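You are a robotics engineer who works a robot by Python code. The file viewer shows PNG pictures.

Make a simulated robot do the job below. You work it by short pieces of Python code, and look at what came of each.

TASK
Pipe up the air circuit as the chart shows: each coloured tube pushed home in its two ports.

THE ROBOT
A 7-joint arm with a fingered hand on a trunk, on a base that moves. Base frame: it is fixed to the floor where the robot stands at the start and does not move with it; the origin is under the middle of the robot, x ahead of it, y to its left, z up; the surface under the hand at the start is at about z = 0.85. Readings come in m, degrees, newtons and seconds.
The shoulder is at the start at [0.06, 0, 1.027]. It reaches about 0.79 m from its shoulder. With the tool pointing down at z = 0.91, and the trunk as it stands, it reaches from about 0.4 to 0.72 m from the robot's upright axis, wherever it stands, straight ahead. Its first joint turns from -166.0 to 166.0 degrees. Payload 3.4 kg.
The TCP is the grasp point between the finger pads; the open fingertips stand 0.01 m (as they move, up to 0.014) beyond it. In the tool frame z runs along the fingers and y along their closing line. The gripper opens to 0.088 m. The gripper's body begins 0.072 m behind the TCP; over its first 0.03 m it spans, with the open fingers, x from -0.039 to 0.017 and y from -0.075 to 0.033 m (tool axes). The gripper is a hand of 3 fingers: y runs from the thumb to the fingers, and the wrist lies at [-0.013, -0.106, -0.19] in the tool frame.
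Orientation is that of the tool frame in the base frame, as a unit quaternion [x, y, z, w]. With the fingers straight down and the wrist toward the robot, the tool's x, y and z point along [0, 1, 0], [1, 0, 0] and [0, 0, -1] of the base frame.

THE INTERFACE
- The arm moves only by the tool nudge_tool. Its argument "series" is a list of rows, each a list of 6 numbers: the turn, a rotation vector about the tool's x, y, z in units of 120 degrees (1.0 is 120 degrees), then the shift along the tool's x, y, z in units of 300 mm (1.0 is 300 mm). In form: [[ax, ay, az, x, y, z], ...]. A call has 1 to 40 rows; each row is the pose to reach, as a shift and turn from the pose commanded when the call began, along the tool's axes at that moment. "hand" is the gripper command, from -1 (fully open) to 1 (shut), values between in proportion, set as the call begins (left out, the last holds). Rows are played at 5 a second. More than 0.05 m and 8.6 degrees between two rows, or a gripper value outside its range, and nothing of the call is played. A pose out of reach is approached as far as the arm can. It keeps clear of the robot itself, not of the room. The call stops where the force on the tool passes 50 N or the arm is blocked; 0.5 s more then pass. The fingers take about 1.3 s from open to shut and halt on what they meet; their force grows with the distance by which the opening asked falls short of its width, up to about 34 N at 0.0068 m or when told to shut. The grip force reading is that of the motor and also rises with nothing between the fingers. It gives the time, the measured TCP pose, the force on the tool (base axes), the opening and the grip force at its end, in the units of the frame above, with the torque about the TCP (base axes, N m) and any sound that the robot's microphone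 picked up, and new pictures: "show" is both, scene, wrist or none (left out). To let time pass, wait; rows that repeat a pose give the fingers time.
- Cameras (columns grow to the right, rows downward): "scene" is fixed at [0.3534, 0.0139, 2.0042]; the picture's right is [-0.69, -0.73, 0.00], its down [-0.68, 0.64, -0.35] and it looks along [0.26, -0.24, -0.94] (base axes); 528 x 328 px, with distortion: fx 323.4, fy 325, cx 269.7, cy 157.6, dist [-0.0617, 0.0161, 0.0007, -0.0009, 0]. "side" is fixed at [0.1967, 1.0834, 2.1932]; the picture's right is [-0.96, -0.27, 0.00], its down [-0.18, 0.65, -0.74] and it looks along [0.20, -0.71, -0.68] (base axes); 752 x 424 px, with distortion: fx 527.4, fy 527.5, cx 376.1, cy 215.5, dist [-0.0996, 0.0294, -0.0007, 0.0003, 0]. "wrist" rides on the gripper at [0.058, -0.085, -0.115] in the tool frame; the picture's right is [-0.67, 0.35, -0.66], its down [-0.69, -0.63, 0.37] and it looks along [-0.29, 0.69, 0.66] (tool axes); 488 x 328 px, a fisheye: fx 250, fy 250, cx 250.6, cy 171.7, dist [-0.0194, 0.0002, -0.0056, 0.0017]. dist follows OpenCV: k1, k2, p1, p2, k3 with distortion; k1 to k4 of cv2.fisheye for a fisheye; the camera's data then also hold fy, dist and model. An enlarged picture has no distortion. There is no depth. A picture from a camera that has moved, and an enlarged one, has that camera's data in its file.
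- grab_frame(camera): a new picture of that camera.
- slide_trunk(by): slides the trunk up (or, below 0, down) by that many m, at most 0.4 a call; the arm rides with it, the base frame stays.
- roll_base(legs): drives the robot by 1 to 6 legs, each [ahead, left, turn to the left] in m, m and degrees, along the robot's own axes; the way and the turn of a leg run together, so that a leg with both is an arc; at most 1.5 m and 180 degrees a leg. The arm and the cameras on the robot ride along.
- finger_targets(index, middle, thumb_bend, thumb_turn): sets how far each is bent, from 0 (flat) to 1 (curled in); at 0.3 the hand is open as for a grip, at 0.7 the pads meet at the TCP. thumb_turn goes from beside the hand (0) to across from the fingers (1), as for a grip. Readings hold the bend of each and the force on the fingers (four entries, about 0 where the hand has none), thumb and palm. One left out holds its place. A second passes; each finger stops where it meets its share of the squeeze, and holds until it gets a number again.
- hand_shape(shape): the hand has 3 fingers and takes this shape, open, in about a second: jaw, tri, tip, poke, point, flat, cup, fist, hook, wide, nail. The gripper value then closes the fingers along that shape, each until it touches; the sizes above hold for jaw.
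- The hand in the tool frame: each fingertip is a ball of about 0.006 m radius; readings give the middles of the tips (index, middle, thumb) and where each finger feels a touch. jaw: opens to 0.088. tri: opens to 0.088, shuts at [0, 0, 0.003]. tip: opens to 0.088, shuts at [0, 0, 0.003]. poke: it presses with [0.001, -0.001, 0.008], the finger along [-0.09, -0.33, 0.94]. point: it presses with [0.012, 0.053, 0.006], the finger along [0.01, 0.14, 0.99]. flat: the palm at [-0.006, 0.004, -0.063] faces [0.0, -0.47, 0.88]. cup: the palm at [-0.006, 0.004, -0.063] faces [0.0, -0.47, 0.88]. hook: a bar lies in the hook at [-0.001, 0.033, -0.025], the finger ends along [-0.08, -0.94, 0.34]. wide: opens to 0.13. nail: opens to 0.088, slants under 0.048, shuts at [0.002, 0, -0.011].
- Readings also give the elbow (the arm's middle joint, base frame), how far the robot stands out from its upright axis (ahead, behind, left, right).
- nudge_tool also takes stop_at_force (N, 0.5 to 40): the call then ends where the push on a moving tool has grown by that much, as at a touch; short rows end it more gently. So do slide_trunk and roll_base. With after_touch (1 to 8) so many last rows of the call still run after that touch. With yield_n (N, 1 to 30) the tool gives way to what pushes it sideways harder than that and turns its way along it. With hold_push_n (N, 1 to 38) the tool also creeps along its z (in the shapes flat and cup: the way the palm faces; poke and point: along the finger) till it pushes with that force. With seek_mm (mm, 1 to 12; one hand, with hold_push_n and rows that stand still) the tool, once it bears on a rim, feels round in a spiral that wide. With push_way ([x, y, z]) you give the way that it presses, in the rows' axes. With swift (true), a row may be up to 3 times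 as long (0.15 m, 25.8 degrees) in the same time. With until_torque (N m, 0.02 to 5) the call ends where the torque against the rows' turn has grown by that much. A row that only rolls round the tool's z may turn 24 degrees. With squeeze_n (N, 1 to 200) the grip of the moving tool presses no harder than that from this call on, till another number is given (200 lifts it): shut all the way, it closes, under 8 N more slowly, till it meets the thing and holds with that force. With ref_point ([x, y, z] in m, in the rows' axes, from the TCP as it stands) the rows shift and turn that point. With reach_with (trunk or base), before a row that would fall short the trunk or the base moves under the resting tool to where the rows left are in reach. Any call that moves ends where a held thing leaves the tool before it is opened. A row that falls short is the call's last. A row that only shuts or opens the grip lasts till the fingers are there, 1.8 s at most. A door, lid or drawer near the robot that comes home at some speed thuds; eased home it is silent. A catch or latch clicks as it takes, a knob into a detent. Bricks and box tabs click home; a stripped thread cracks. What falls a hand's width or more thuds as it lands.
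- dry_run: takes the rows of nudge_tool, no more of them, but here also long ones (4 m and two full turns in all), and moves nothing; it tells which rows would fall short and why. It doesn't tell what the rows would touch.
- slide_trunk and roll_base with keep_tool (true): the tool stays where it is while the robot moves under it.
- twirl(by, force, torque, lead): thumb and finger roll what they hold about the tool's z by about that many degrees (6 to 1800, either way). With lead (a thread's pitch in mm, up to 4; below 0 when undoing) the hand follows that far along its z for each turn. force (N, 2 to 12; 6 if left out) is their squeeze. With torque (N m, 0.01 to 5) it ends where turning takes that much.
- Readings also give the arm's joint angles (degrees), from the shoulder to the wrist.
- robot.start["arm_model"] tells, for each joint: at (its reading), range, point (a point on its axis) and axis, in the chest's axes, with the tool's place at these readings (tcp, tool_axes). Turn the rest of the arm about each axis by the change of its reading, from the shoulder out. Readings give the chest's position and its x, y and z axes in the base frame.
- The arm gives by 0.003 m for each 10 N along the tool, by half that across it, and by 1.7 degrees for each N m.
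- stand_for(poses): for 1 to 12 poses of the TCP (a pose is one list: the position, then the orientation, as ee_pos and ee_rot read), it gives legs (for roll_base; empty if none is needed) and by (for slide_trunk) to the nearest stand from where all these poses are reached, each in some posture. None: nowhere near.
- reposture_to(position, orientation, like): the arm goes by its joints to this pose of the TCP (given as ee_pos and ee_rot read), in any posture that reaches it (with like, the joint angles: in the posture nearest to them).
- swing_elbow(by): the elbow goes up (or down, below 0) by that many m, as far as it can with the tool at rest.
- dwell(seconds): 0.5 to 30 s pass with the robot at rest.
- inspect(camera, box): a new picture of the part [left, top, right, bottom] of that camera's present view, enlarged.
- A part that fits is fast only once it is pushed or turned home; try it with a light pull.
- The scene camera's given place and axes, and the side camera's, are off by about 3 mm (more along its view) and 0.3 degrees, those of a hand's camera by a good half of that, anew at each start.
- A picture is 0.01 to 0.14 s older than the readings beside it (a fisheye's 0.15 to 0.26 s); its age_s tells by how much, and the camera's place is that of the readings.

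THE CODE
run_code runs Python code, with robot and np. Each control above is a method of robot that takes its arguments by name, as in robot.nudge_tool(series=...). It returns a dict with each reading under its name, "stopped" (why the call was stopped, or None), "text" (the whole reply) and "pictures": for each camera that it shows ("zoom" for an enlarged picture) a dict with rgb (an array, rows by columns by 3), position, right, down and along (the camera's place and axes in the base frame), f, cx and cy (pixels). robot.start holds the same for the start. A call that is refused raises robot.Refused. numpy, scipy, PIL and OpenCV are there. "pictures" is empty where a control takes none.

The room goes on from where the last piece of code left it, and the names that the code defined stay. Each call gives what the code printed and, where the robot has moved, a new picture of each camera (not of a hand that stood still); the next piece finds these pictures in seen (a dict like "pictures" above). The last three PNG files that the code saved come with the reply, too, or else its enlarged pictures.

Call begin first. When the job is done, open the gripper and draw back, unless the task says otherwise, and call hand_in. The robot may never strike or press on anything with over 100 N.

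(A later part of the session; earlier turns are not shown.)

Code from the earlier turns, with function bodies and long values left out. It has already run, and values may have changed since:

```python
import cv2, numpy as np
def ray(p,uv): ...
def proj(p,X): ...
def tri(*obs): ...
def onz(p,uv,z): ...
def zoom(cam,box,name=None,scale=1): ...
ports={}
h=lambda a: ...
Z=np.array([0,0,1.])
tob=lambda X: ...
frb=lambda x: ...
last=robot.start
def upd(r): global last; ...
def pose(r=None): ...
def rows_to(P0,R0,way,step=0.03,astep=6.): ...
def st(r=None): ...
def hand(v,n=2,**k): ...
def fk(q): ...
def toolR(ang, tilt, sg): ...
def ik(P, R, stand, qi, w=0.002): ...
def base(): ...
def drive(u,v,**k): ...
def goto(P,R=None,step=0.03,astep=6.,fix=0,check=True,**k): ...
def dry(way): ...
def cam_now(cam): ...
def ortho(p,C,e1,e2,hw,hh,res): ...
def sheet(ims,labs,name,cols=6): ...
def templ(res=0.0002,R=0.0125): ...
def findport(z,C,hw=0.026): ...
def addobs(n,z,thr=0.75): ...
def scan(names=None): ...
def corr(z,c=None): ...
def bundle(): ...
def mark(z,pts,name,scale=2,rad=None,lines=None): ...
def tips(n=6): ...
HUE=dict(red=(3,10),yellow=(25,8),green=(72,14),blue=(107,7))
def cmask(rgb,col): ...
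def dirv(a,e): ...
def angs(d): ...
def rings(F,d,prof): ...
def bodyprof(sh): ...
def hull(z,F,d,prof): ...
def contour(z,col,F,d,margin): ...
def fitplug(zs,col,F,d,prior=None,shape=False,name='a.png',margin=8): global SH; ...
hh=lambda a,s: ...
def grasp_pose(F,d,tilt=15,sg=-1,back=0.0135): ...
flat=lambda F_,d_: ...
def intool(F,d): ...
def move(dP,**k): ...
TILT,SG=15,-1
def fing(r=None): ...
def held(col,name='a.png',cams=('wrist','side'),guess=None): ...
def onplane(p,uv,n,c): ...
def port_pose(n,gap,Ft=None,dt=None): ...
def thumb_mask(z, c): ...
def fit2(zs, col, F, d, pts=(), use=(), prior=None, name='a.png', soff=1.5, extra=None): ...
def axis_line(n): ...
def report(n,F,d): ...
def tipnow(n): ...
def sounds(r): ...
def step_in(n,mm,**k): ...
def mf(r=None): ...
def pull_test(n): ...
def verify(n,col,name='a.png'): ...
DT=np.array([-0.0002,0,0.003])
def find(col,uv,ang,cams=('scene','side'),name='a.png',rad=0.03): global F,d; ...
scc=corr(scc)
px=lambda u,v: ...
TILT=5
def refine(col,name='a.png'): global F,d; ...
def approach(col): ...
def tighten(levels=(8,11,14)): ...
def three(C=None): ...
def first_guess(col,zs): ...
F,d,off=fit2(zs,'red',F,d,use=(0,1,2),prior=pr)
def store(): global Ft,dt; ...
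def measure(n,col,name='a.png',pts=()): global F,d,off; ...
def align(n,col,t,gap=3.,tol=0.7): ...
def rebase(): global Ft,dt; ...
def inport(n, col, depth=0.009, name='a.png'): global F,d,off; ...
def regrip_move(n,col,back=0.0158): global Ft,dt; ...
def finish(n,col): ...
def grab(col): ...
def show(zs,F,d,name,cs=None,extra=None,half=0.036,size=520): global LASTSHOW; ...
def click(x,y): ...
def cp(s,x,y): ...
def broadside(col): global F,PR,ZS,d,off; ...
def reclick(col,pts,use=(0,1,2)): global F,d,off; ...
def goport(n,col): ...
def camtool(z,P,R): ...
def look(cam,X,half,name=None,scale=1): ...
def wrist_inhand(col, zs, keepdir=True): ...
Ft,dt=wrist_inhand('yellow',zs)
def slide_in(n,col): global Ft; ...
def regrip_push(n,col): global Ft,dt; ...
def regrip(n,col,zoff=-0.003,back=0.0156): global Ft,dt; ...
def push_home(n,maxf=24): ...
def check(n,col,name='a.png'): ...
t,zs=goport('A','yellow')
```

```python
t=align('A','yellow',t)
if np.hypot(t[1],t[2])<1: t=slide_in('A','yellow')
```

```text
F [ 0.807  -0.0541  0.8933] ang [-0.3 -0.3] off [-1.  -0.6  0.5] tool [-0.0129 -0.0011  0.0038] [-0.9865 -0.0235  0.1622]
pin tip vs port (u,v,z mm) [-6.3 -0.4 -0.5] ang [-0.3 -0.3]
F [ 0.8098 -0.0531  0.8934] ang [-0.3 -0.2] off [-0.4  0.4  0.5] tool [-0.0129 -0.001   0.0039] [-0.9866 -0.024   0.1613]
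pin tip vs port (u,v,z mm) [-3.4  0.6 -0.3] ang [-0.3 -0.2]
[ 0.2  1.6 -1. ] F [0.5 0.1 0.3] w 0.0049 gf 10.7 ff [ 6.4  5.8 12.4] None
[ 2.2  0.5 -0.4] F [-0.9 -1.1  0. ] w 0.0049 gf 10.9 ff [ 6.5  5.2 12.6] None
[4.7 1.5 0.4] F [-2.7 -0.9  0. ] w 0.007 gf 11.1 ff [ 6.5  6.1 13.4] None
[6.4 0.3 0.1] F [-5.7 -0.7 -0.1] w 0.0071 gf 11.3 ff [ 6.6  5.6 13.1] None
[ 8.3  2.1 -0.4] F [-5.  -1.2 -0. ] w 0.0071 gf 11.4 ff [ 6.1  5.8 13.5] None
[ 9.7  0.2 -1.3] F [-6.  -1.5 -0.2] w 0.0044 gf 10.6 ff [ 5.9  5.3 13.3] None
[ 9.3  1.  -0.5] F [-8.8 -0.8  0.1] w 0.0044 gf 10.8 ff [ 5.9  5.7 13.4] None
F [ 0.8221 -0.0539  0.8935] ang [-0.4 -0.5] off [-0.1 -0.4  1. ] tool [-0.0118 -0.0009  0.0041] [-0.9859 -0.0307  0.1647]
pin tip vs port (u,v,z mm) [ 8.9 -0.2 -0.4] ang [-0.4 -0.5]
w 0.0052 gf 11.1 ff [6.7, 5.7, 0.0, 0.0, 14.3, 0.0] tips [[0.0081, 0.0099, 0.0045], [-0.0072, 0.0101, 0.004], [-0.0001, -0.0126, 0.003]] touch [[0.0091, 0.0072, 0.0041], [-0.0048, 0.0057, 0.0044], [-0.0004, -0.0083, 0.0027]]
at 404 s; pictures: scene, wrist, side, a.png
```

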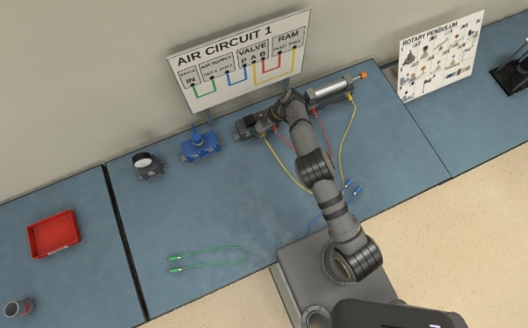

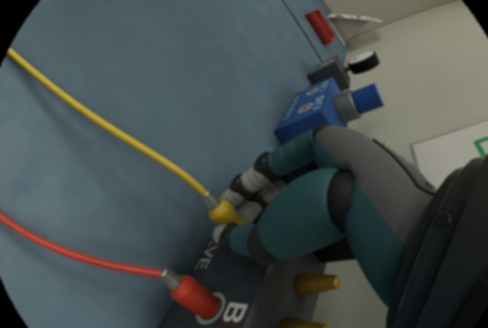

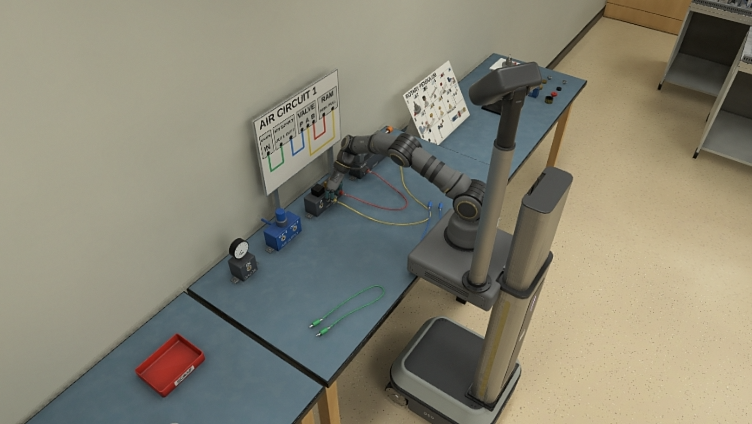

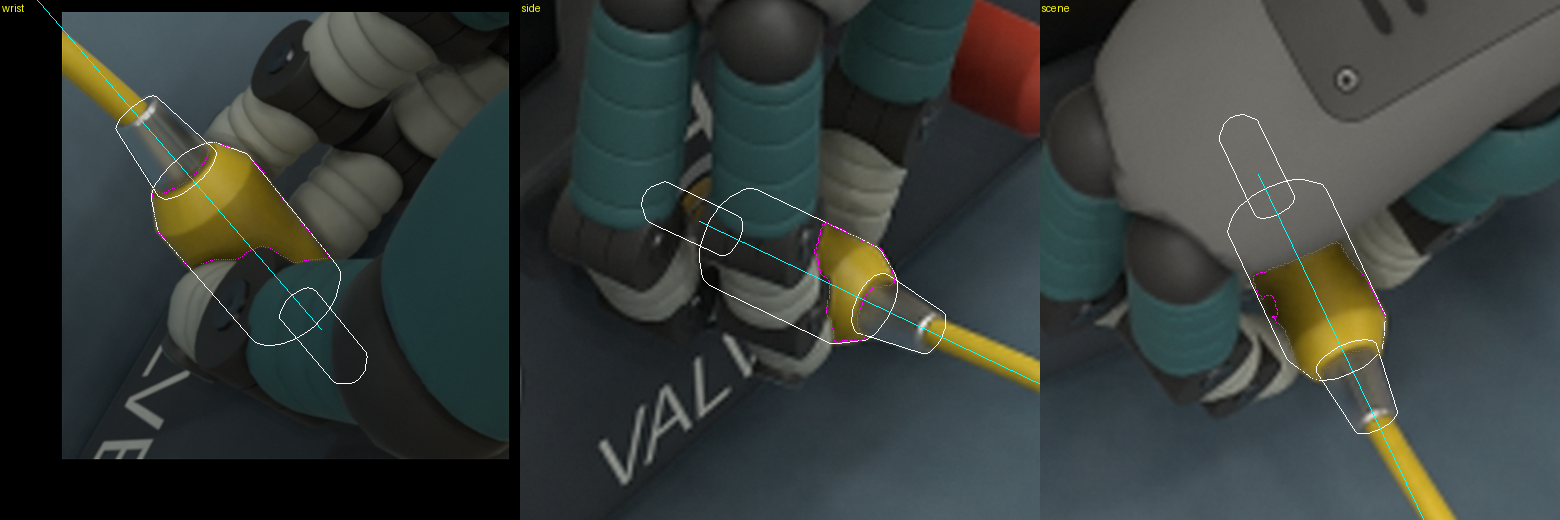

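```python
def regrip_push(n,col,zoff=-0.0028):
    rebase()
    for i in range(5):
        if mf()[0]>-2.5: break
        step_in(n,-1.8)
    hand(0.45,3);upd(robot.dwell(seconds=0.5))
    if not regrip(n,col,zoff): return False
    ok=push_home(n);print('snap',ok);fing();verify(n,col);return ok
ok=regrip_push('A','yellow')
```

```text
[ 8.4 -0.3 -0.3] F [-5.3 -1.1  0.7] w 0.0053 gf 11.1 ff [ 6.7  5.9 14.1] None
[ 9.5 -1.6 -1. ] F [-1.7 -2.1  0.4] w 0.0065 gf 11.0 ff [ 6.8  5.1 13.5] None
F [ 0.8222 -0.0542  0.8933] ang [0.1 0.8] off [-1.1  1.6  0.4] tool [-0.0122 -0.0024  0.0028] [-0.9886 -0.0247  0.1482]
pin tip vs port (u,v,z mm) [ 9.  -0.5 -0.3] ang [0.1 0.8]
  regrip err [-3.2791 -1.0916 -0.7945]
F [ 0.8224 -0.0541  0.8932] ang [0.5 0.8] off [-0.2  0.7  0.3] tool [-0.015  -0.0017  0.003 ] [-0.9889 -0.0169  0.1475]
pin tip vs port (u,v,z mm) [ 9.1 -0.3 -0.3] ang [0.5 0.8]
  regrip err [-0.5365 -0.472  -0.5614]
w 0.0088 gf 5.1 ff [3.3, 2.0, 0.0, 0.1, 5.1, 0.1] tips [[0.0067, 0.0098, 0.0041], [-0.0068, 0.0101, 0.0032], [0.0002, -0.0143, 0.003]] touch [[0.0068, 0.0061, 0.0041], [-0.0064, 0.0051, 0.0039], [0.0003, -0.0088, 0.003]]
w 0.0081 gf 19.2 ff [9.6, 7.8, 0.1, 0.1, 17.8, 0.0] tips [[0.0074, 0.0089, 0.0032], [-0.008, 0.0085, 0.0031], [0.0002, -0.0122, 0.0022]] touch [[0.0064, 0.0062, 0.0036], [-0.0076, 0.0051, 0.0038], [0.0002, -0.0083, 0.0033]]
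t 412.8 uvz [ 0.8075 -0.0539  0.8952] F(uvz) [-1.4 -0.5 -0.7] w 0.0081 gf 19.2 stop None
[ 9.   0.8 -2.6] F [-4.9 -0.7  0.7] w 0.0081 gf 19.0 ff [10.1  7.5 18.4] None
[ 8.9  1.3 -1.7] F [-7.1  0.   1.9] w 0.007 gf 18.8 ff [ 9.9  7.5 19. ] None
[10.7  1.4 -0.4] F [-8.3  0.   1.3] w 0.0078 gf 18.9 ff [ 9.8  7.2 16.5] None
[13.1 -0.3  0.4] F [-9.5  0.3  1.7] w 0.0067 gf 19.2 ff [12.1  7.  18. ] None
[15.3  0.5 -0.1] F [-11.    1.3   3.2] w 0.0082 gf 19.0 ff [11.4  7.4 16.3] None
[17.8  0.8  2.3] F [-7.8 -0.6  7.1] w 0.0096 gf 5.4 ff [3.7 2.1 8.3] None
snap False
w 0.0096 gf 5.4 ff [3.7, 2.1, 0.0, 0.0, 8.3, 0.1] tips [[0.007, 0.0081, 0.0027], [-0.0068, 0.0075, 0.0033], [-0.001, -0.0111, 0.0026]] touch [[0.0072, 0.004, 0.0056], [-0.0077, 0.0053, 0.0042], [-0.0004, -0.0085, 0.005]]
at 420 s; pictures: scene, wrist, side, b.png, a.png
```

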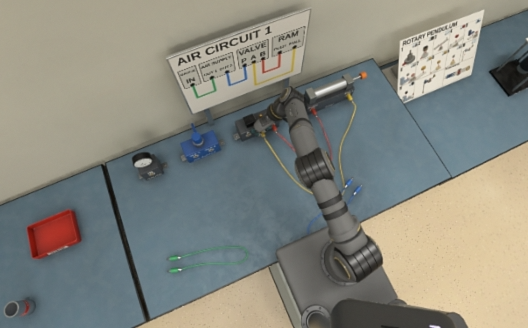

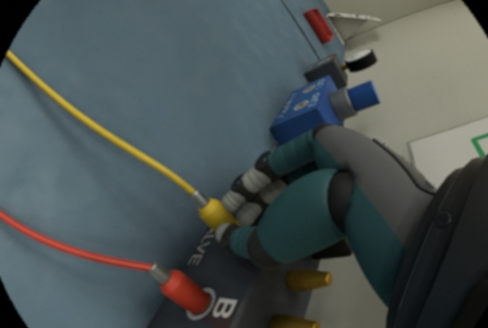

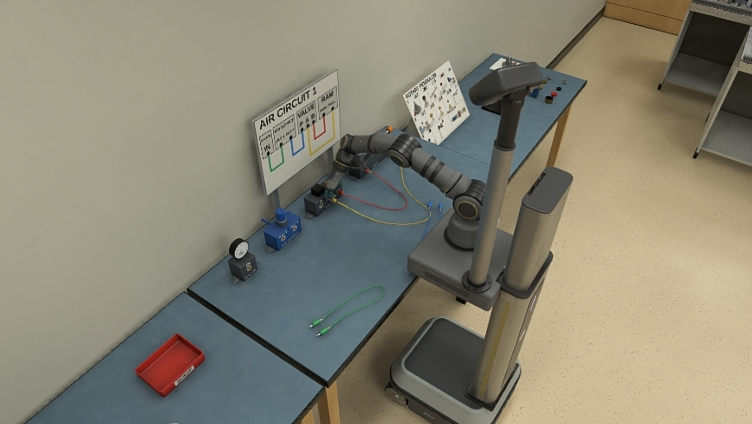

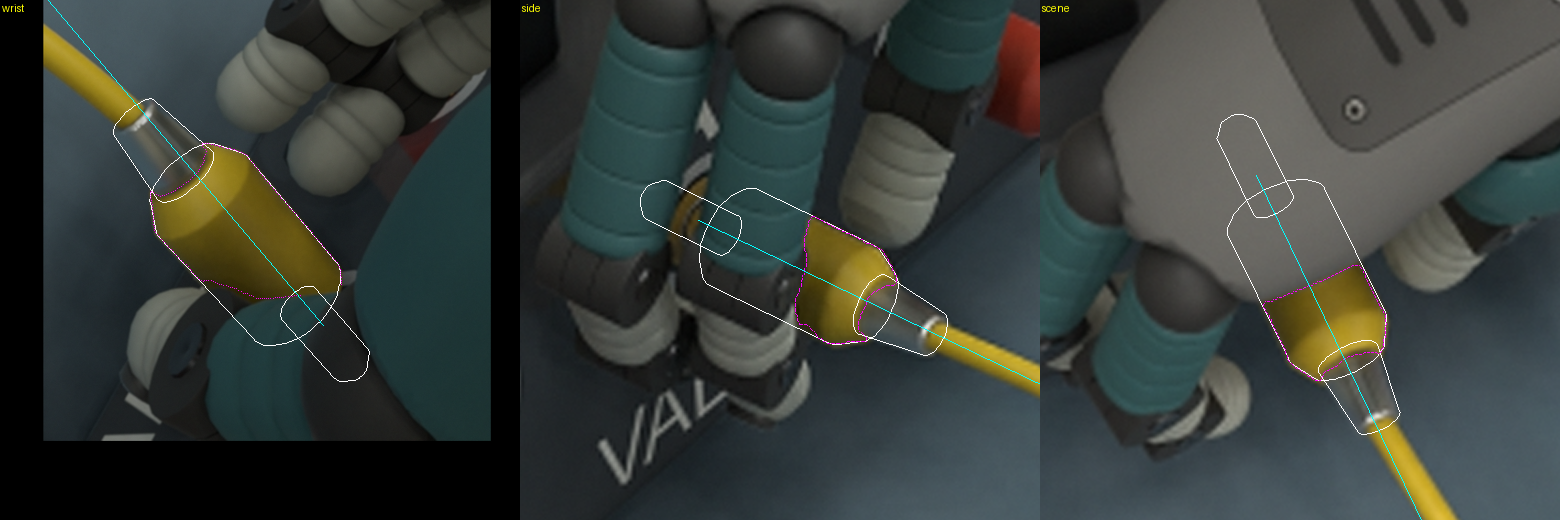

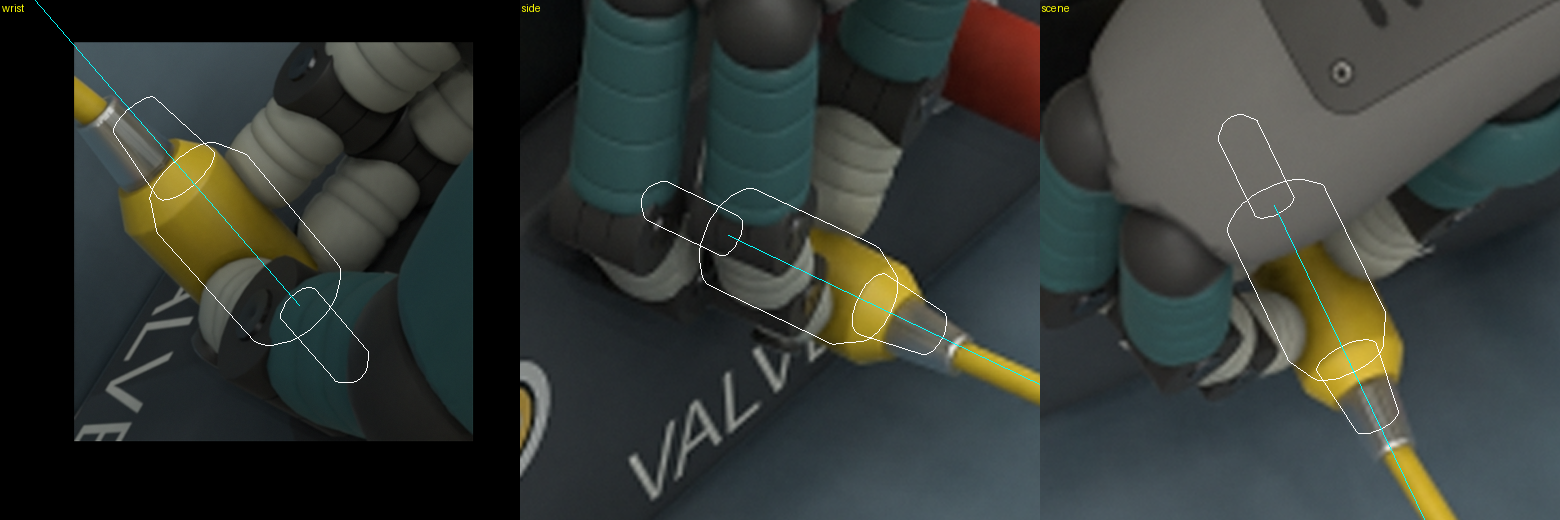

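```python
def regrip(n,col,zoff=-0.003,back=0.0185,levels=(10,14)):
    global Ft,dt
    Ft,dt=inport(n,col,name='b.png')
    for i in range(4):
        P,R=pose();want=DT+[0,-0.0015,zoff]+dt*back;e=R@(Ft-want)
        print('  regrip err',tob(e)*1000)
        if np.linalg.norm(e)<0.0012:break
        move(e*0.85,step=0.003,stop_at_force=3);upd(robot.dwell(seconds=0.5))
        Ft,dt=inport(n,col,tob(F-ports[n])[0]+0.014,name='b.png')
    if tob(F-ports[n])[0]<-0.008 or np.abs(tob(F-ports[n])[1:]).max()>0.002: print('plug not where expected');return False
    hand(1,6,squeeze_n=5);fing();tighten(levels);st();rebase();return True
move(frb([-0.0025,0,0.001]),step=0.002)
hand(0.45,3);upd(robot.dwell(seconds=0.5))
if regrip('A','yellow',zoff=-0.0033):
    ok=push_home('A');print('snap',ok);fing();verify('A','yellow')
```

```text
F [ 0.8234 -0.0543  0.8929] ang [0.3 1.7] off [-0.4  1.8 -1.4] tool [-0.0072 -0.0036  0.0052] [-0.9911 -0.0204  0.1313]
pin tip vs port (u,v,z mm) [10.1 -0.5 -0.4] ang [0.3 1.7]
  regrip err [-10.6164  -2.0249  -4.7957]
F [ 0.8234 -0.0538  0.8928] ang [1.7 1.2] off [-0.3 -0.   0. ] tool [-0.017  -0.0002  0.0014] [-0.9901  0.0036  0.14  ]
pin tip vs port (u,v,z mm) [10.2  0.4 -0.6] ang [1.7 1.2]
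  regrip err [-1.723   1.2399  0.67  ]
F [ 0.8237 -0.0541  0.8927] ang [1.3 1.4] off [-0.1  0.4  0.8] tool [-0.0188 -0.0011  0.0017] [-0.9908 -0.0034  0.1354]
pin tip vs port (u,v,z mm) [10.4 -0.  -0.7] ang [1.3 1.4]
  regrip err [0.2066 0.5112 0.5028]
w 0.0073 gf 4.6 ff [2.5, 3.4, 0.1, 0.0, 5.1, 0.1] tips [[0.0084, 0.0073, 0.0044], [-0.0068, 0.0096, 0.004], [-0.0001, -0.0131, 0.0032]] touch [[0.0049, 0.0048, 0.003], [-0.0067, 0.0057, 0.0041], [-0.0003, -0.0091, 0.0022]]
w 0.0061 gf 14.0 ff [6.8, 8.2, 0.1, 0.1, 13.7, 0.0] tips [[0.0073, 0.0086, 0.0027], [-0.0068, 0.01, 0.0041], [-0.0005, -0.0123, 0.003]] touch [[0.0054, 0.0054, 0.002], [-0.0073, 0.006, 0.0028], [0.0007, -0.0082, 0.0016]]
t 430.4 uvz [ 0.8044 -0.0537  0.8904] F(uvz) [-1.2  0.4  1.2] w 0.0061 gf 14.0 stop None
[11.4  1.4  0.1] F [-3.2 -0.3  0.1] w 0.006 gf 13.7 ff [ 7.3  7.7 13.9] None
[11.9  1.2  0.2] F [-6.7  1.3  0. ] w 0.0062 gf 14.1 ff [ 8.5  8.2 13.7] None
[12.1  2.1  0. ] F [-10.4   0.7   0.1] w 0.0055 gf 14.1 ff [ 7.8  8.1 13.3] None
[12.6  2.1 -0.4] F [-12.7   0.8   0.1] w 0.0051 gf 14.2 ff [ 7.6  7.9 13.4] None
[16.3  0.7  0.4] F [-10.3   1.1   0.1] w 0.005 gf 13.6 ff [ 7.5  8.1 13.3] None
  >> ['heard: snap']
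[16.2  0.6  0.2] F [-11.6   0.2   0.4] w 0.0053 gf 13.7 ff [ 8.   8.  13.8] None
snap True
w 0.0053 gf 13.7 ff [8.0, 8.0, 0.0, 0.1, 13.8, 0.0] tips [[0.0087, 0.0081, 0.0035], [-0.0074, 0.0108, 0.0039], [0.0008, -0.0115, 0.0035]] touch [[0.006, 0.0065, 0.0026], [-0.0056, 0.0053, 0.0036], [0.001, -0.0084, 0.0024]]
at 437 s; pictures: scene, wrist, side, b.png, a.png
```

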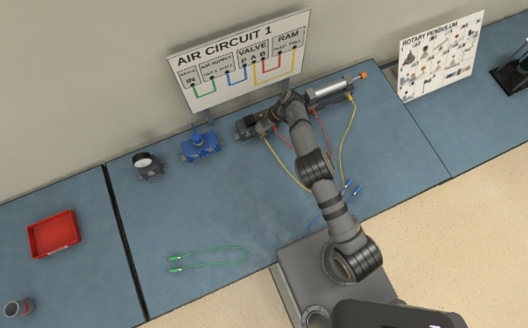

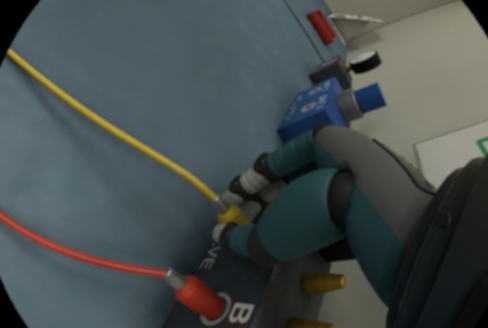

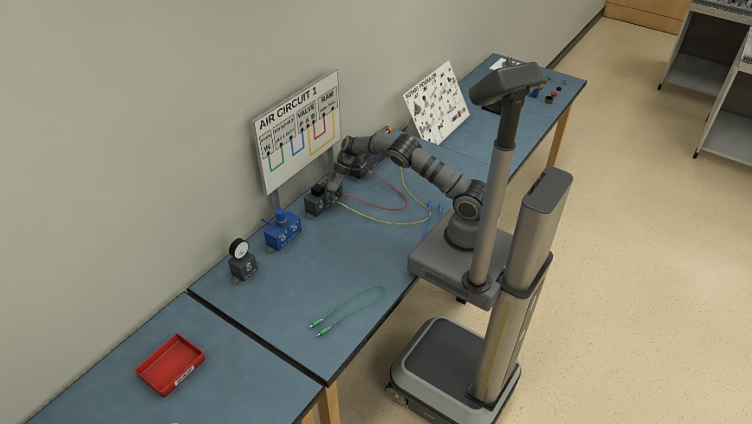

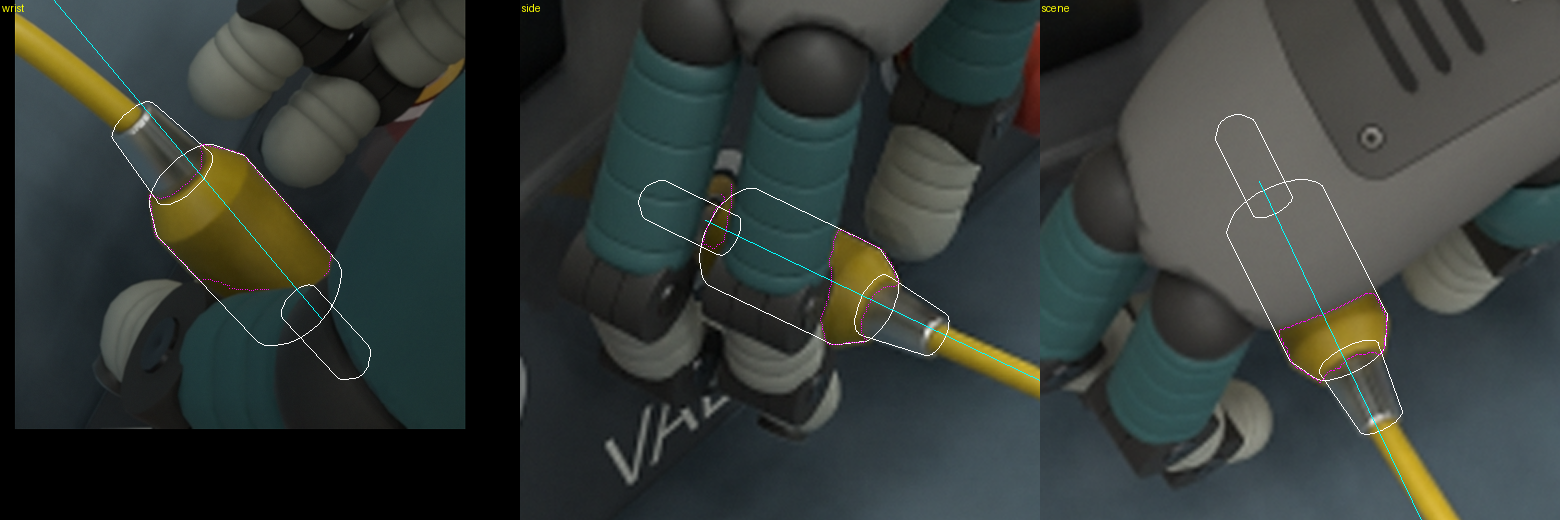

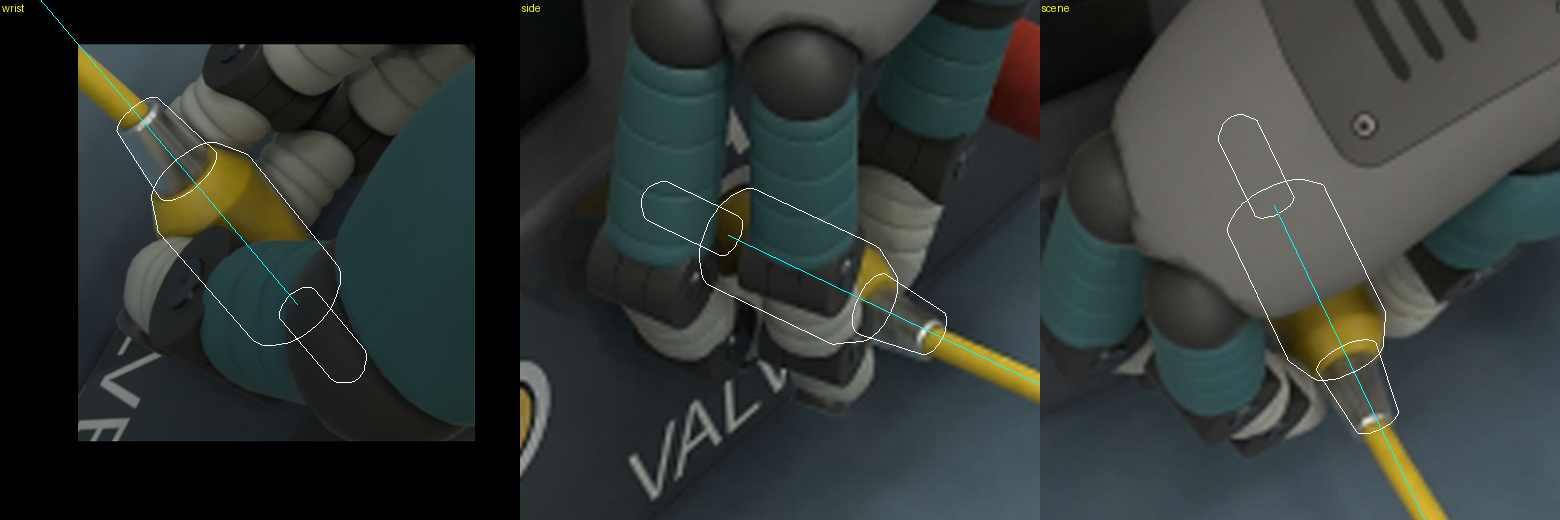

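```python
zs=finish('A','yellow')
goto(frb([0.68,-0.0,1.02]),toolR(0,TILT,SG),step=0.02)
drive(0.12,0.1);upd(robot.dwell(seconds=0.5))
check('A','yellow','a.png');check('B','red','b.png')
ca=corr(look('scene',frb([0.58,-0.15,0.86]),70,'c.png',2))
```

```text
[16.4  0.7  1.4] F [-9.6  0.6  0.2] w 0.0054 gf 13.6 ff [ 7.2  8.8 13.9] None
[15.1  0.6 -0.4] F [-4.3 -0.5  0.3] w 0.0057 gf 13.5 ff [ 5.7  8.3 14. ] None
[14.5  0.7 -0.1] F [ 0.4 -1.4  0. ] w 0.005 gf 13.7 ff [ 5.1  7.7 14.7] None
[13.8 -0.9  0.8] F [ 2.6 -1.  -0.1] w 0.0049 gf 13.5 ff [ 4.9  7.9 14.2] None
[14.1 -0.7  0.7] F [ 1.3 -0.9  0.5] w 0.0049 gf 13.8 ff [ 5.5  7.6 14.4] None
t 443.3 uvz [ 0.808  -0.054   0.8924] F(uvz) [0.4 0.1 0.3] w 0.0266 gf 0.0 stop None
t 448.2 uvz [ 0.7638 -0.0518  0.9535] F(uvz) [-0.4 -0.1  0. ] w 0.0278 gf 0.0 stop None
base [ 0.1218  0.0984 -0.71  ] None
A body front vs face (mm) [0.3 0.  0.4] [0.4 0.2]
B body front vs face (mm) [ 0.5 -0.4 -0.1] [0.7 0.3]
at 452 s; pictures: scene, wrist, side, a.png, b.png, c.png
```

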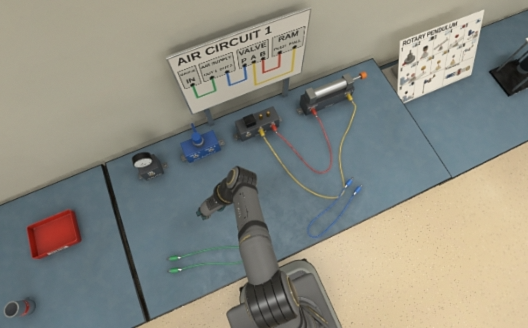

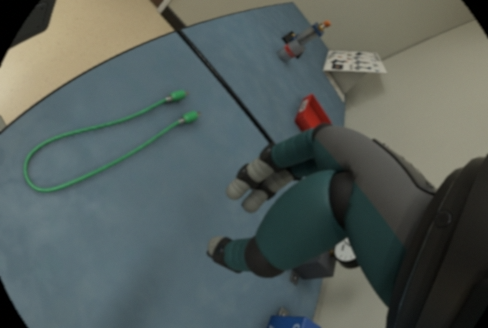

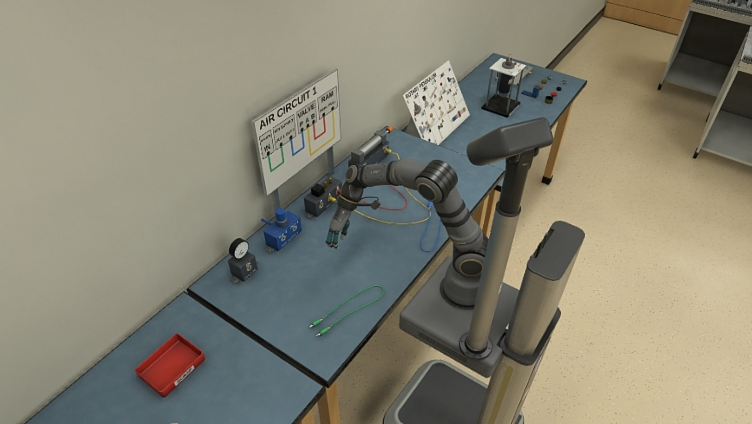

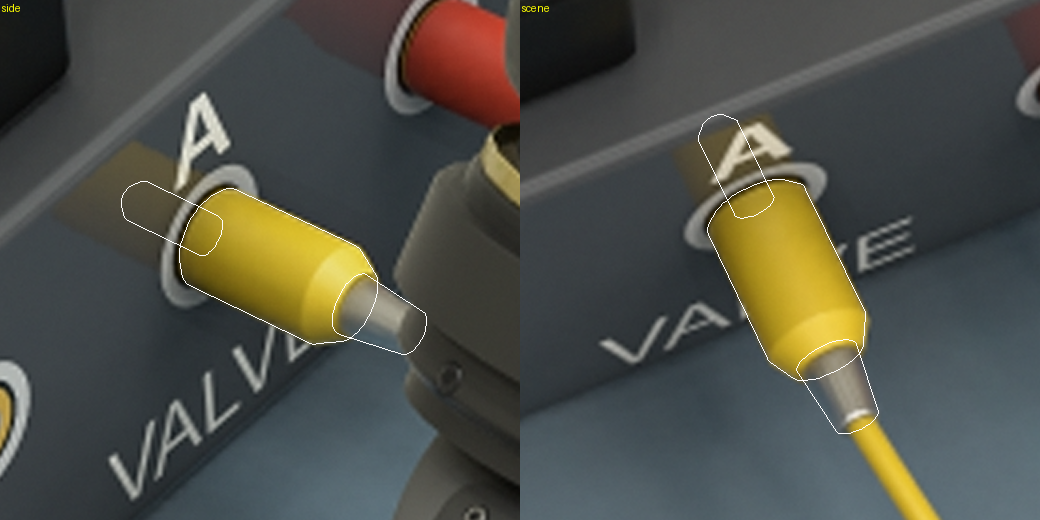

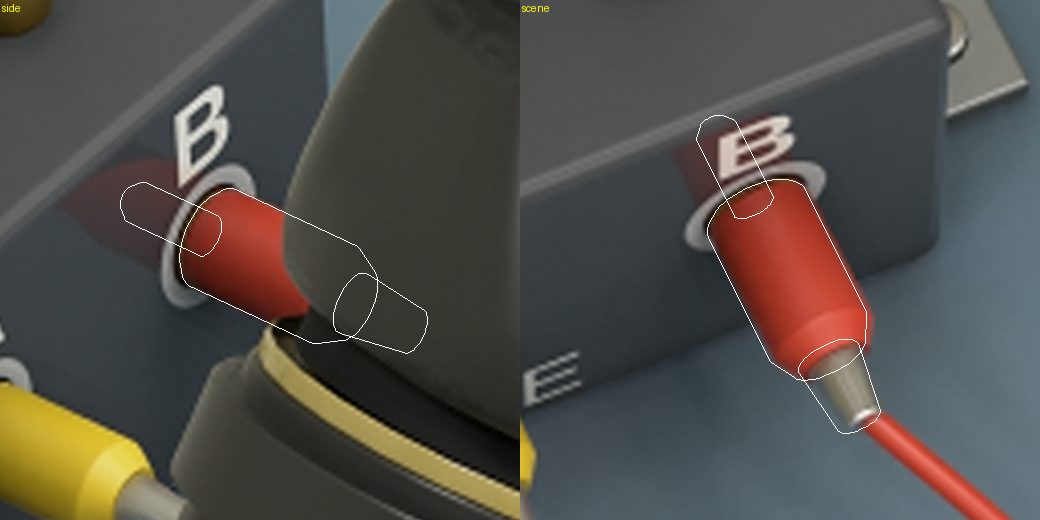

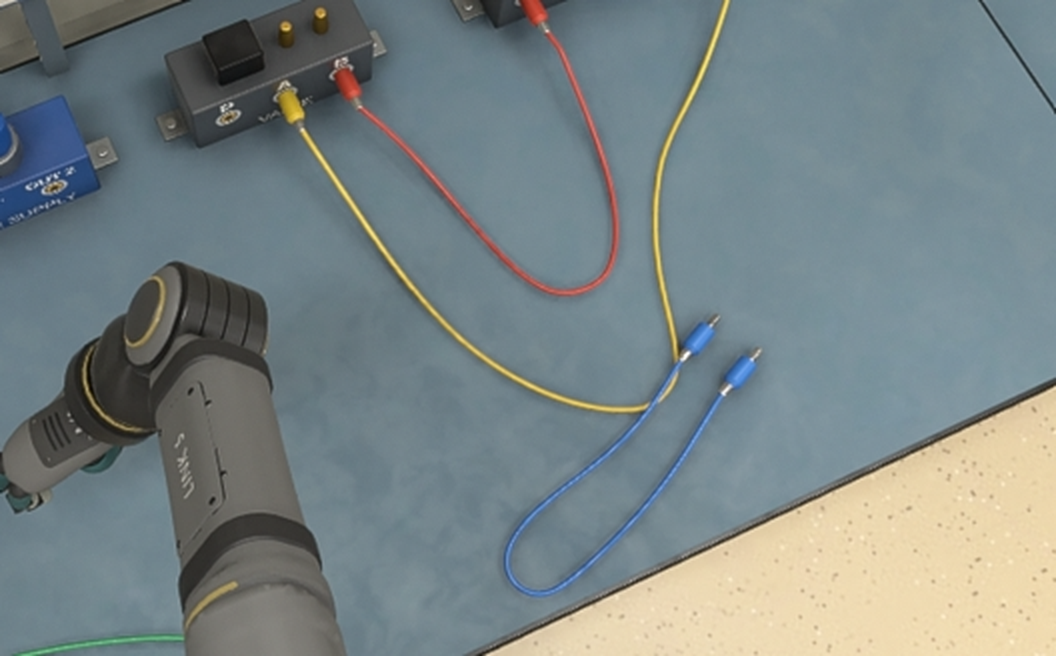

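```python
print('bench right end',tob(onz(scc,(452,177),0.8525)),'left end',tob(onz(scc,(148,321),0.8525)))
z1=corr(look('side',frb([0.43,0.47,0.75]),40,'c.png',1.2))
find('green',px(174.5,258),75,name='b.png');G1=(F.copy(),d.copy())
```

```text
bench right end [ 0.3723 -0.6494  0.8525] left end [0.3675 0.5462 0.8525]
green at [0.5246 0.4139 0.8606] ang [74.6 -0. ]
at 452 s; pictures: c.png, b.png
```

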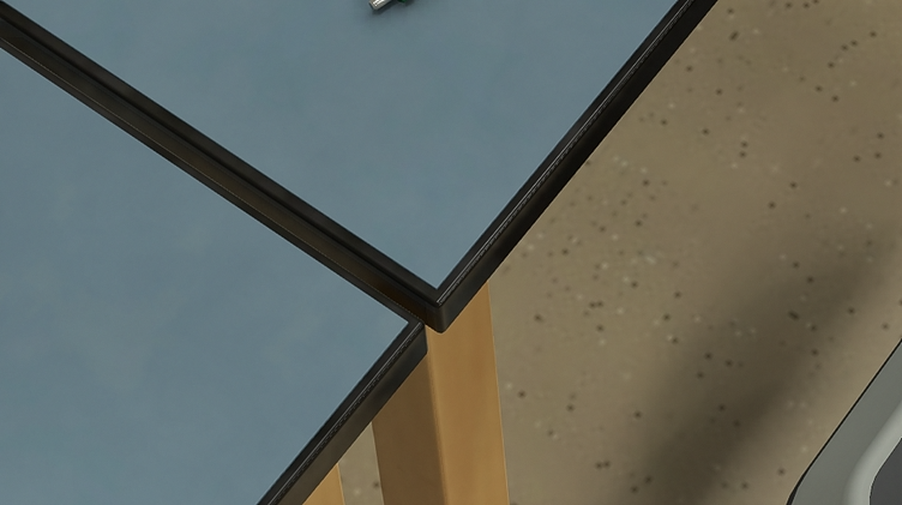

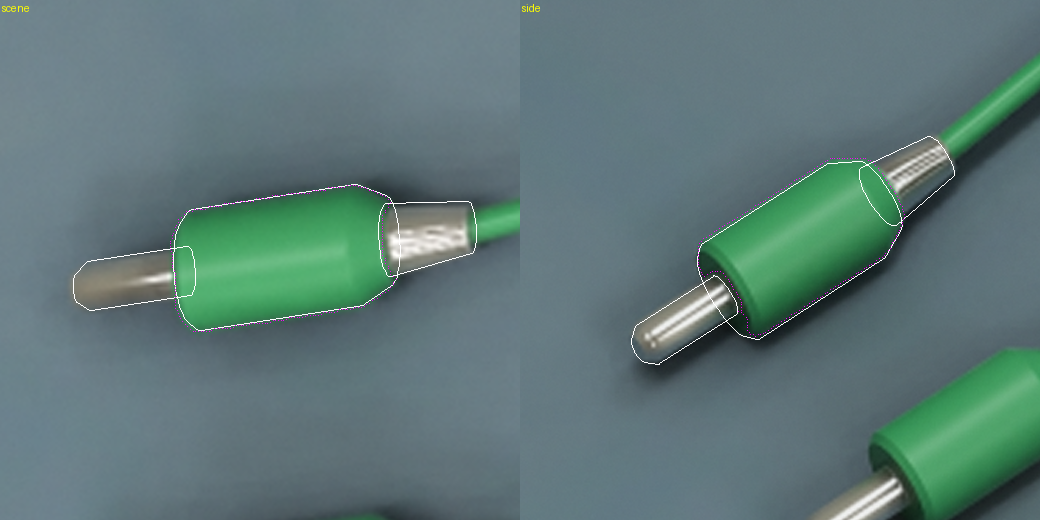

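```python
drive(0.15,0.14)
Pg,Rg=grasp_pose(F,d,TILT,SG)
print(dry([(Pg+Z*0.1,Rg),(Pg,Rg)]))
goto(Pg+Z*0.1,Rg,step=0.025,astep=5)
approach('green')
```

```text
base [ 0.1518  0.1442 -0.11  ] None
every row is in reach
fingertips at the last pose, as now bent (base frame): [[0.605, 0.208, 0.858], [0.613, 0.221, 0.861], [0.643, 0.192, 0.861]]
!! goto: stopped None err 0.0041 0.2 [-38.5, 48.1, -13.8, 84.7, -141.8, -79.1, 22.6]
plug [0.527  0.4148 0.8601] [74.3 -0. ] err tool mm [ 5.  -1.9 32. ] rot [ 0.1  0.2 -0.3]
plug [0.5264 0.4135 0.86  ] [74.  0.] err tool mm [ 1.1 -1.6  4.3] rot [ 0.1  0.2 -0.6]
plug [0.5258 0.4148 0.86  ] [73.4  0. ] err tool mm [0.1 0.6 5.1] rot [-0.3 -0.2 -1.1]
t 463.5 uvz [0.5223 0.4009 0.8681] F(uvz) [-0.2 -1.1 -0.6] w 0.0278 gf 0.0 stop None
[-37.6, 52.3, -13.3, 83.3, -140.9, -77.3, 20.8]
at 464 s; pictures: scene, wrist, side, a.png
```

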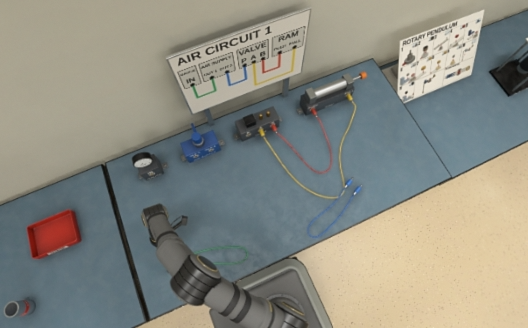

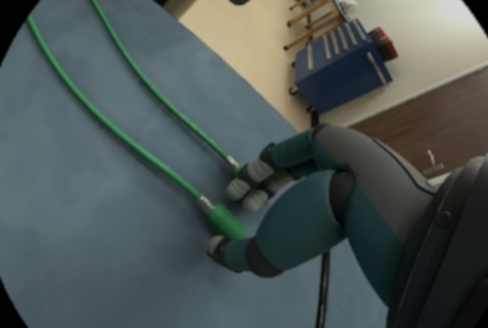

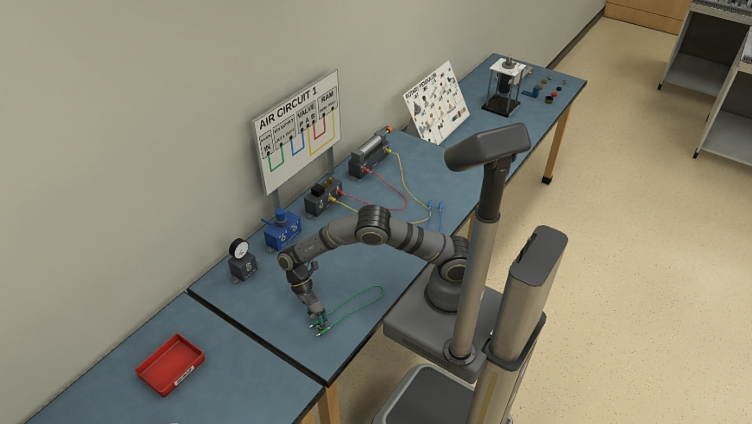

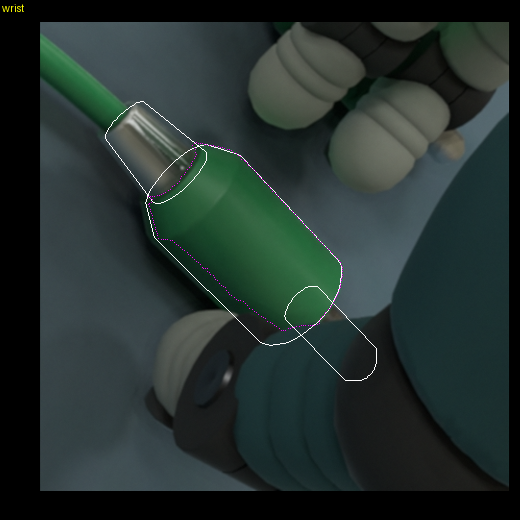

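```python
HUE['green']=(69,12)
def cmask(rgb,col):
    hsv=cv2.cvtColor(cv2.GaussianBlur(rgb,(0,0),0.8),cv2.COLOR_RGB2HSV).astype(int);h0,dh=HUE[col]
    d=np.abs((hsv[...,0]-h0+90)%180-90)
    smin=dict(red=85,yellow=110,green=90,blue=130)[col];vmin=dict(red=40,yellow=38,green=27,blue=40)[col]
    m=((d<=dh)&(hsv[...,1]>smin)&(hsv[...,2]>vmin)).astype(np.uint8)
    return cv2.morphologyEx(m,cv2.MORPH_CLOSE,np.ones((3,3),np.uint8))
move(-d*0.0008)
grab('green')
```

```text
t 467.6 uvz [0.5227 0.4004 0.8599] F(uvz) [-0.1  0.5  4.4] w 0.0246 gf 0.1 stop None
[4.8, 0.1, 0.0, 0.0, 0.0, 0.0]
plug [0.528  0.4119 0.8601] [74.7  0. ] err tool mm [ 1.1 -2.  -3.3] rot [-0.3 -0.4  0.2]
t 470.1 uvz [0.5225 0.3998 0.8626] F(uvz) [-1.1  0.4  4.1] w 0.0104 gf 5.1 stop None
t 472.3 uvz [0.5221 0.4015 0.8711] F(uvz) [-0.4 -0.1  0.3] w 0.0092 gf 5.0 stop None
w 0.0092 gf 5.0 ff [3.1, 2.4, 0.1, 0.1, 5.5, 0.0] tips [[0.0086, 0.0113, 0.004], [-0.0069, 0.0109, 0.0026], [0.0013, -0.0135, 0.0033]] touch [[0.0083, 0.0066, 0.0033], [-0.0069, 0.0071, 0.003], [0.0007, -0.0086, 0.0027]]
at 472 s; pictures: scene, wrist, side, b.png, a.png
```

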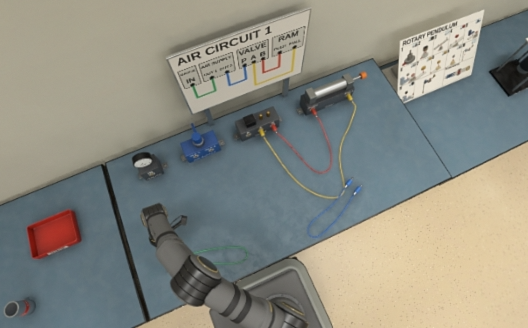

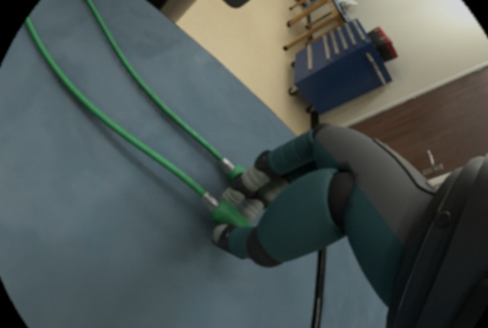

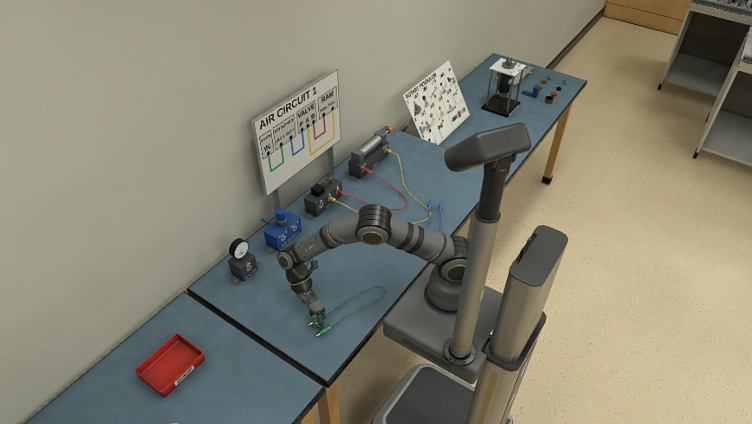

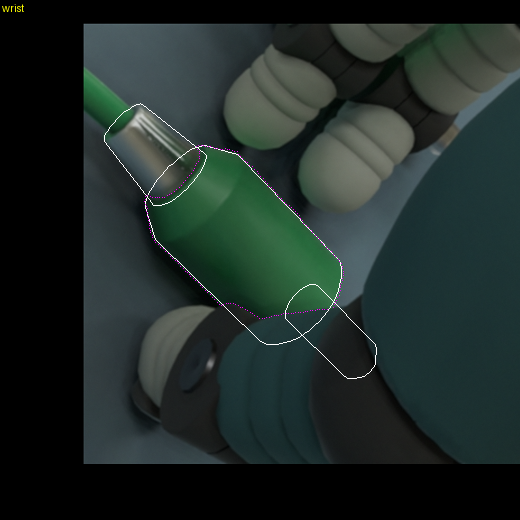

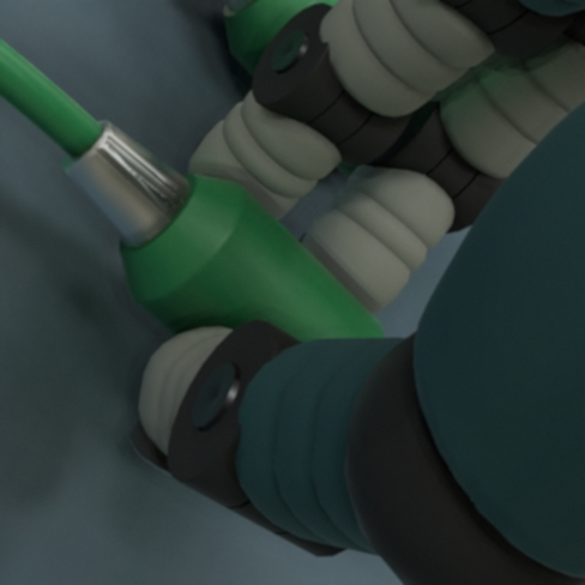

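```python
tighten((8,11))
move(Z*0.035,step=0.01)
goto(frb([0.64,0.32,0.91]),toolR(55,TILT,SG),step=0.015,astep=4)
drive(0.225,0.04,keep_tool=True)
goto(frb([0.715,0.24,0.90]),toolR(40,TILT,SG),step=0.012,astep=4);upd(robot.dwell(seconds=0.7));st();fing();print(last['joint angles'])
broadside('green')
```

```text
w 0.009 gf 10.9 ff [6.0, 5.2, 0.1, 0.1, 11.3, 0.0] tips [[0.0083, 0.0099, 0.0037], [-0.0069, 0.0102, 0.003], [0.001, -0.0119, 0.002]] touch [[0.0078, 0.0071, 0.0033], [-0.0071, 0.0071, 0.0025], [0.0007, -0.0079, 0.0028]]
base [0.2234 0.041  0.09  ] None
t 484.3 uvz [0.7158 0.2398 0.8992] F(uvz) [-0.3 -0.3 -0.7] w 0.0083 gf 11.0 stop None
w 0.0083 gf 11.0 ff [5.5, 5.1, 0.0, 0.1, 10.8, 0.1] tips [[0.0072, 0.0113, 0.0039], [-0.0069, 0.0102, 0.003], [0.001, -0.0119, 0.002]] touch [[0.0068, 0.0063, 0.0036], [-0.0074, 0.0064, 0.0039], [0.0014, -0.0079, 0.003]]
[-24.7, 56.7, -20.1, 69.5, -128.1, -80.2, 38.4]
F [0.7247 0.2467 0.8987] ang [38.5  0.4] off [-0.9 -0.9  0.8] tool [-0.0123 -0.0003  0.0024] [-0.9962 -0.0252  0.0834]
at 484 s; pictures: scene, wrist, side, b.png
```

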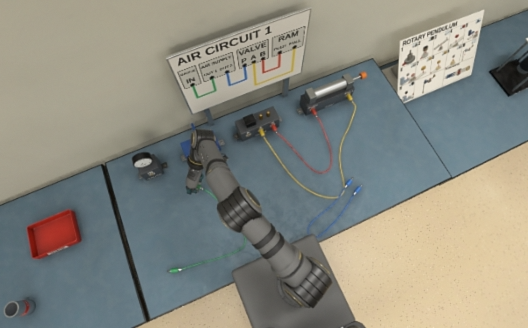

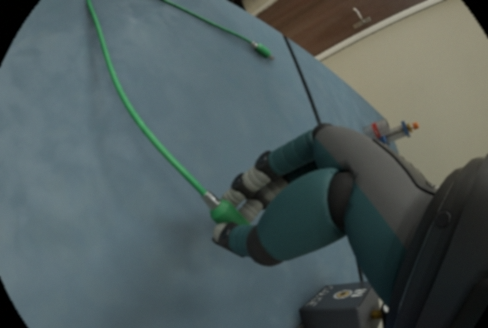

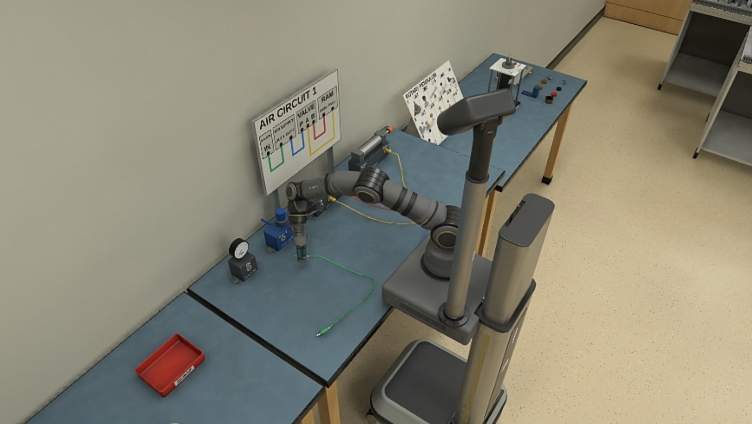

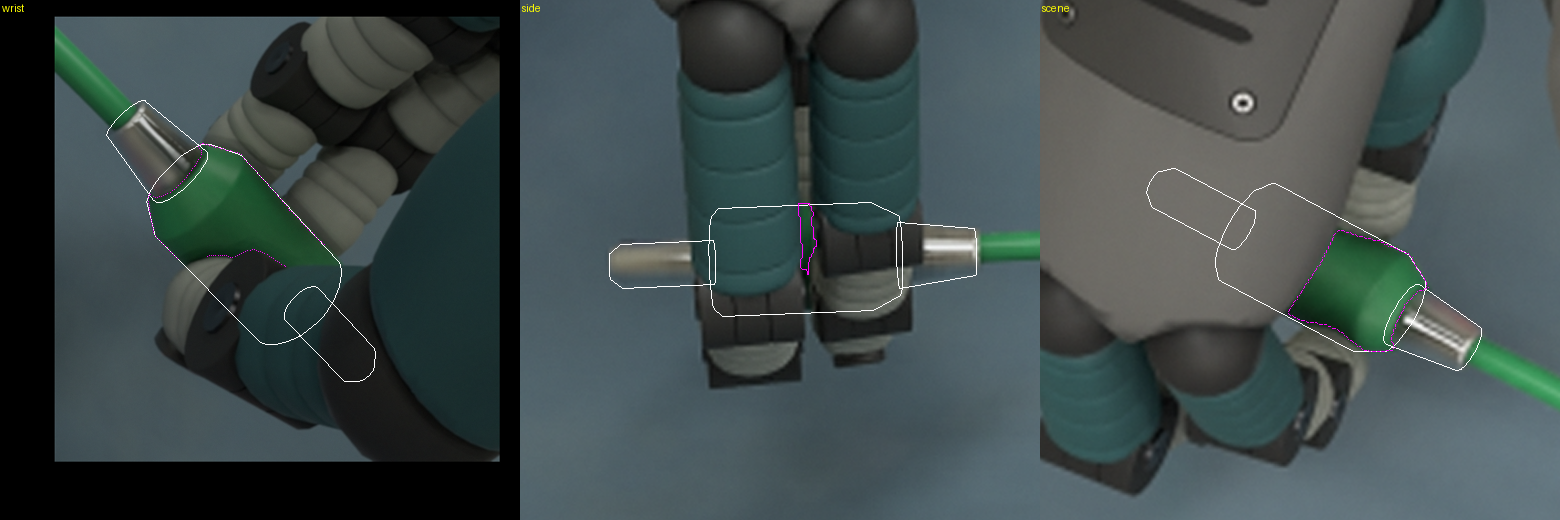

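```python
t,zs=goport('OUT1','green')
t=align('OUT1','green',t)
z1=corr(look('side',frb([0.83,0.17,0.98]),25,'c.png',1.3))
```

```text
F [0.8046 0.2077 0.8928] ang [ 0.4 -0. ] off [-1.  -0.1  1. ] tool [-0.0126 -0.0007  0.0022] [-0.9963 -0.0203  0.0837]
pin tip vs port (u,v,z mm) [-7.8  1.1 -0.9] ang [ 0.4 -0. ]
t 489.4 uvz [0.7929 0.2081 0.893 ] F(uvz) [ 0.1  0.1 -0.3] w 0.0081 gf 11.2 stop None
w 0.0081 gf 11.2 ff [5.3, 5.5, 0.1, 0.0, 10.8, 0.1] tips [[0.0072, 0.0113, 0.0039], [-0.0069, 0.0102, 0.003], [-0.0005, -0.0122, 0.0026]] touch [[0.0077, 0.0071, 0.0036], [-0.0072, 0.0073, 0.0043], [-0.0002, -0.0084, 0.0034]]
[-20.6, 58.8, -23.7, 68.1, -114.2, -65.2, 60.7]
F [0.8084 0.2066 0.8927] ang [ 0.3 -0. ] off [-1.3  0.2  0.5] tool [-0.0126 -0.0007  0.0023] [-0.9963 -0.0201  0.0837]
pin tip vs port (u,v,z mm) [-4.  -0.  -1.1] ang [ 0.3 -0. ]
F [0.8092 0.2069 0.8939] ang [0.3 0. ] off [-0.7  0.7  0.2] tool [-0.0127 -0.0006  0.0024] [-0.9964 -0.02    0.0827]
pin tip vs port (u,v,z mm) [-3.2  0.3  0.1] ang [0.3 0. ]
at 492 s; pictures: scene, wrist, side, a.png, c.png
```

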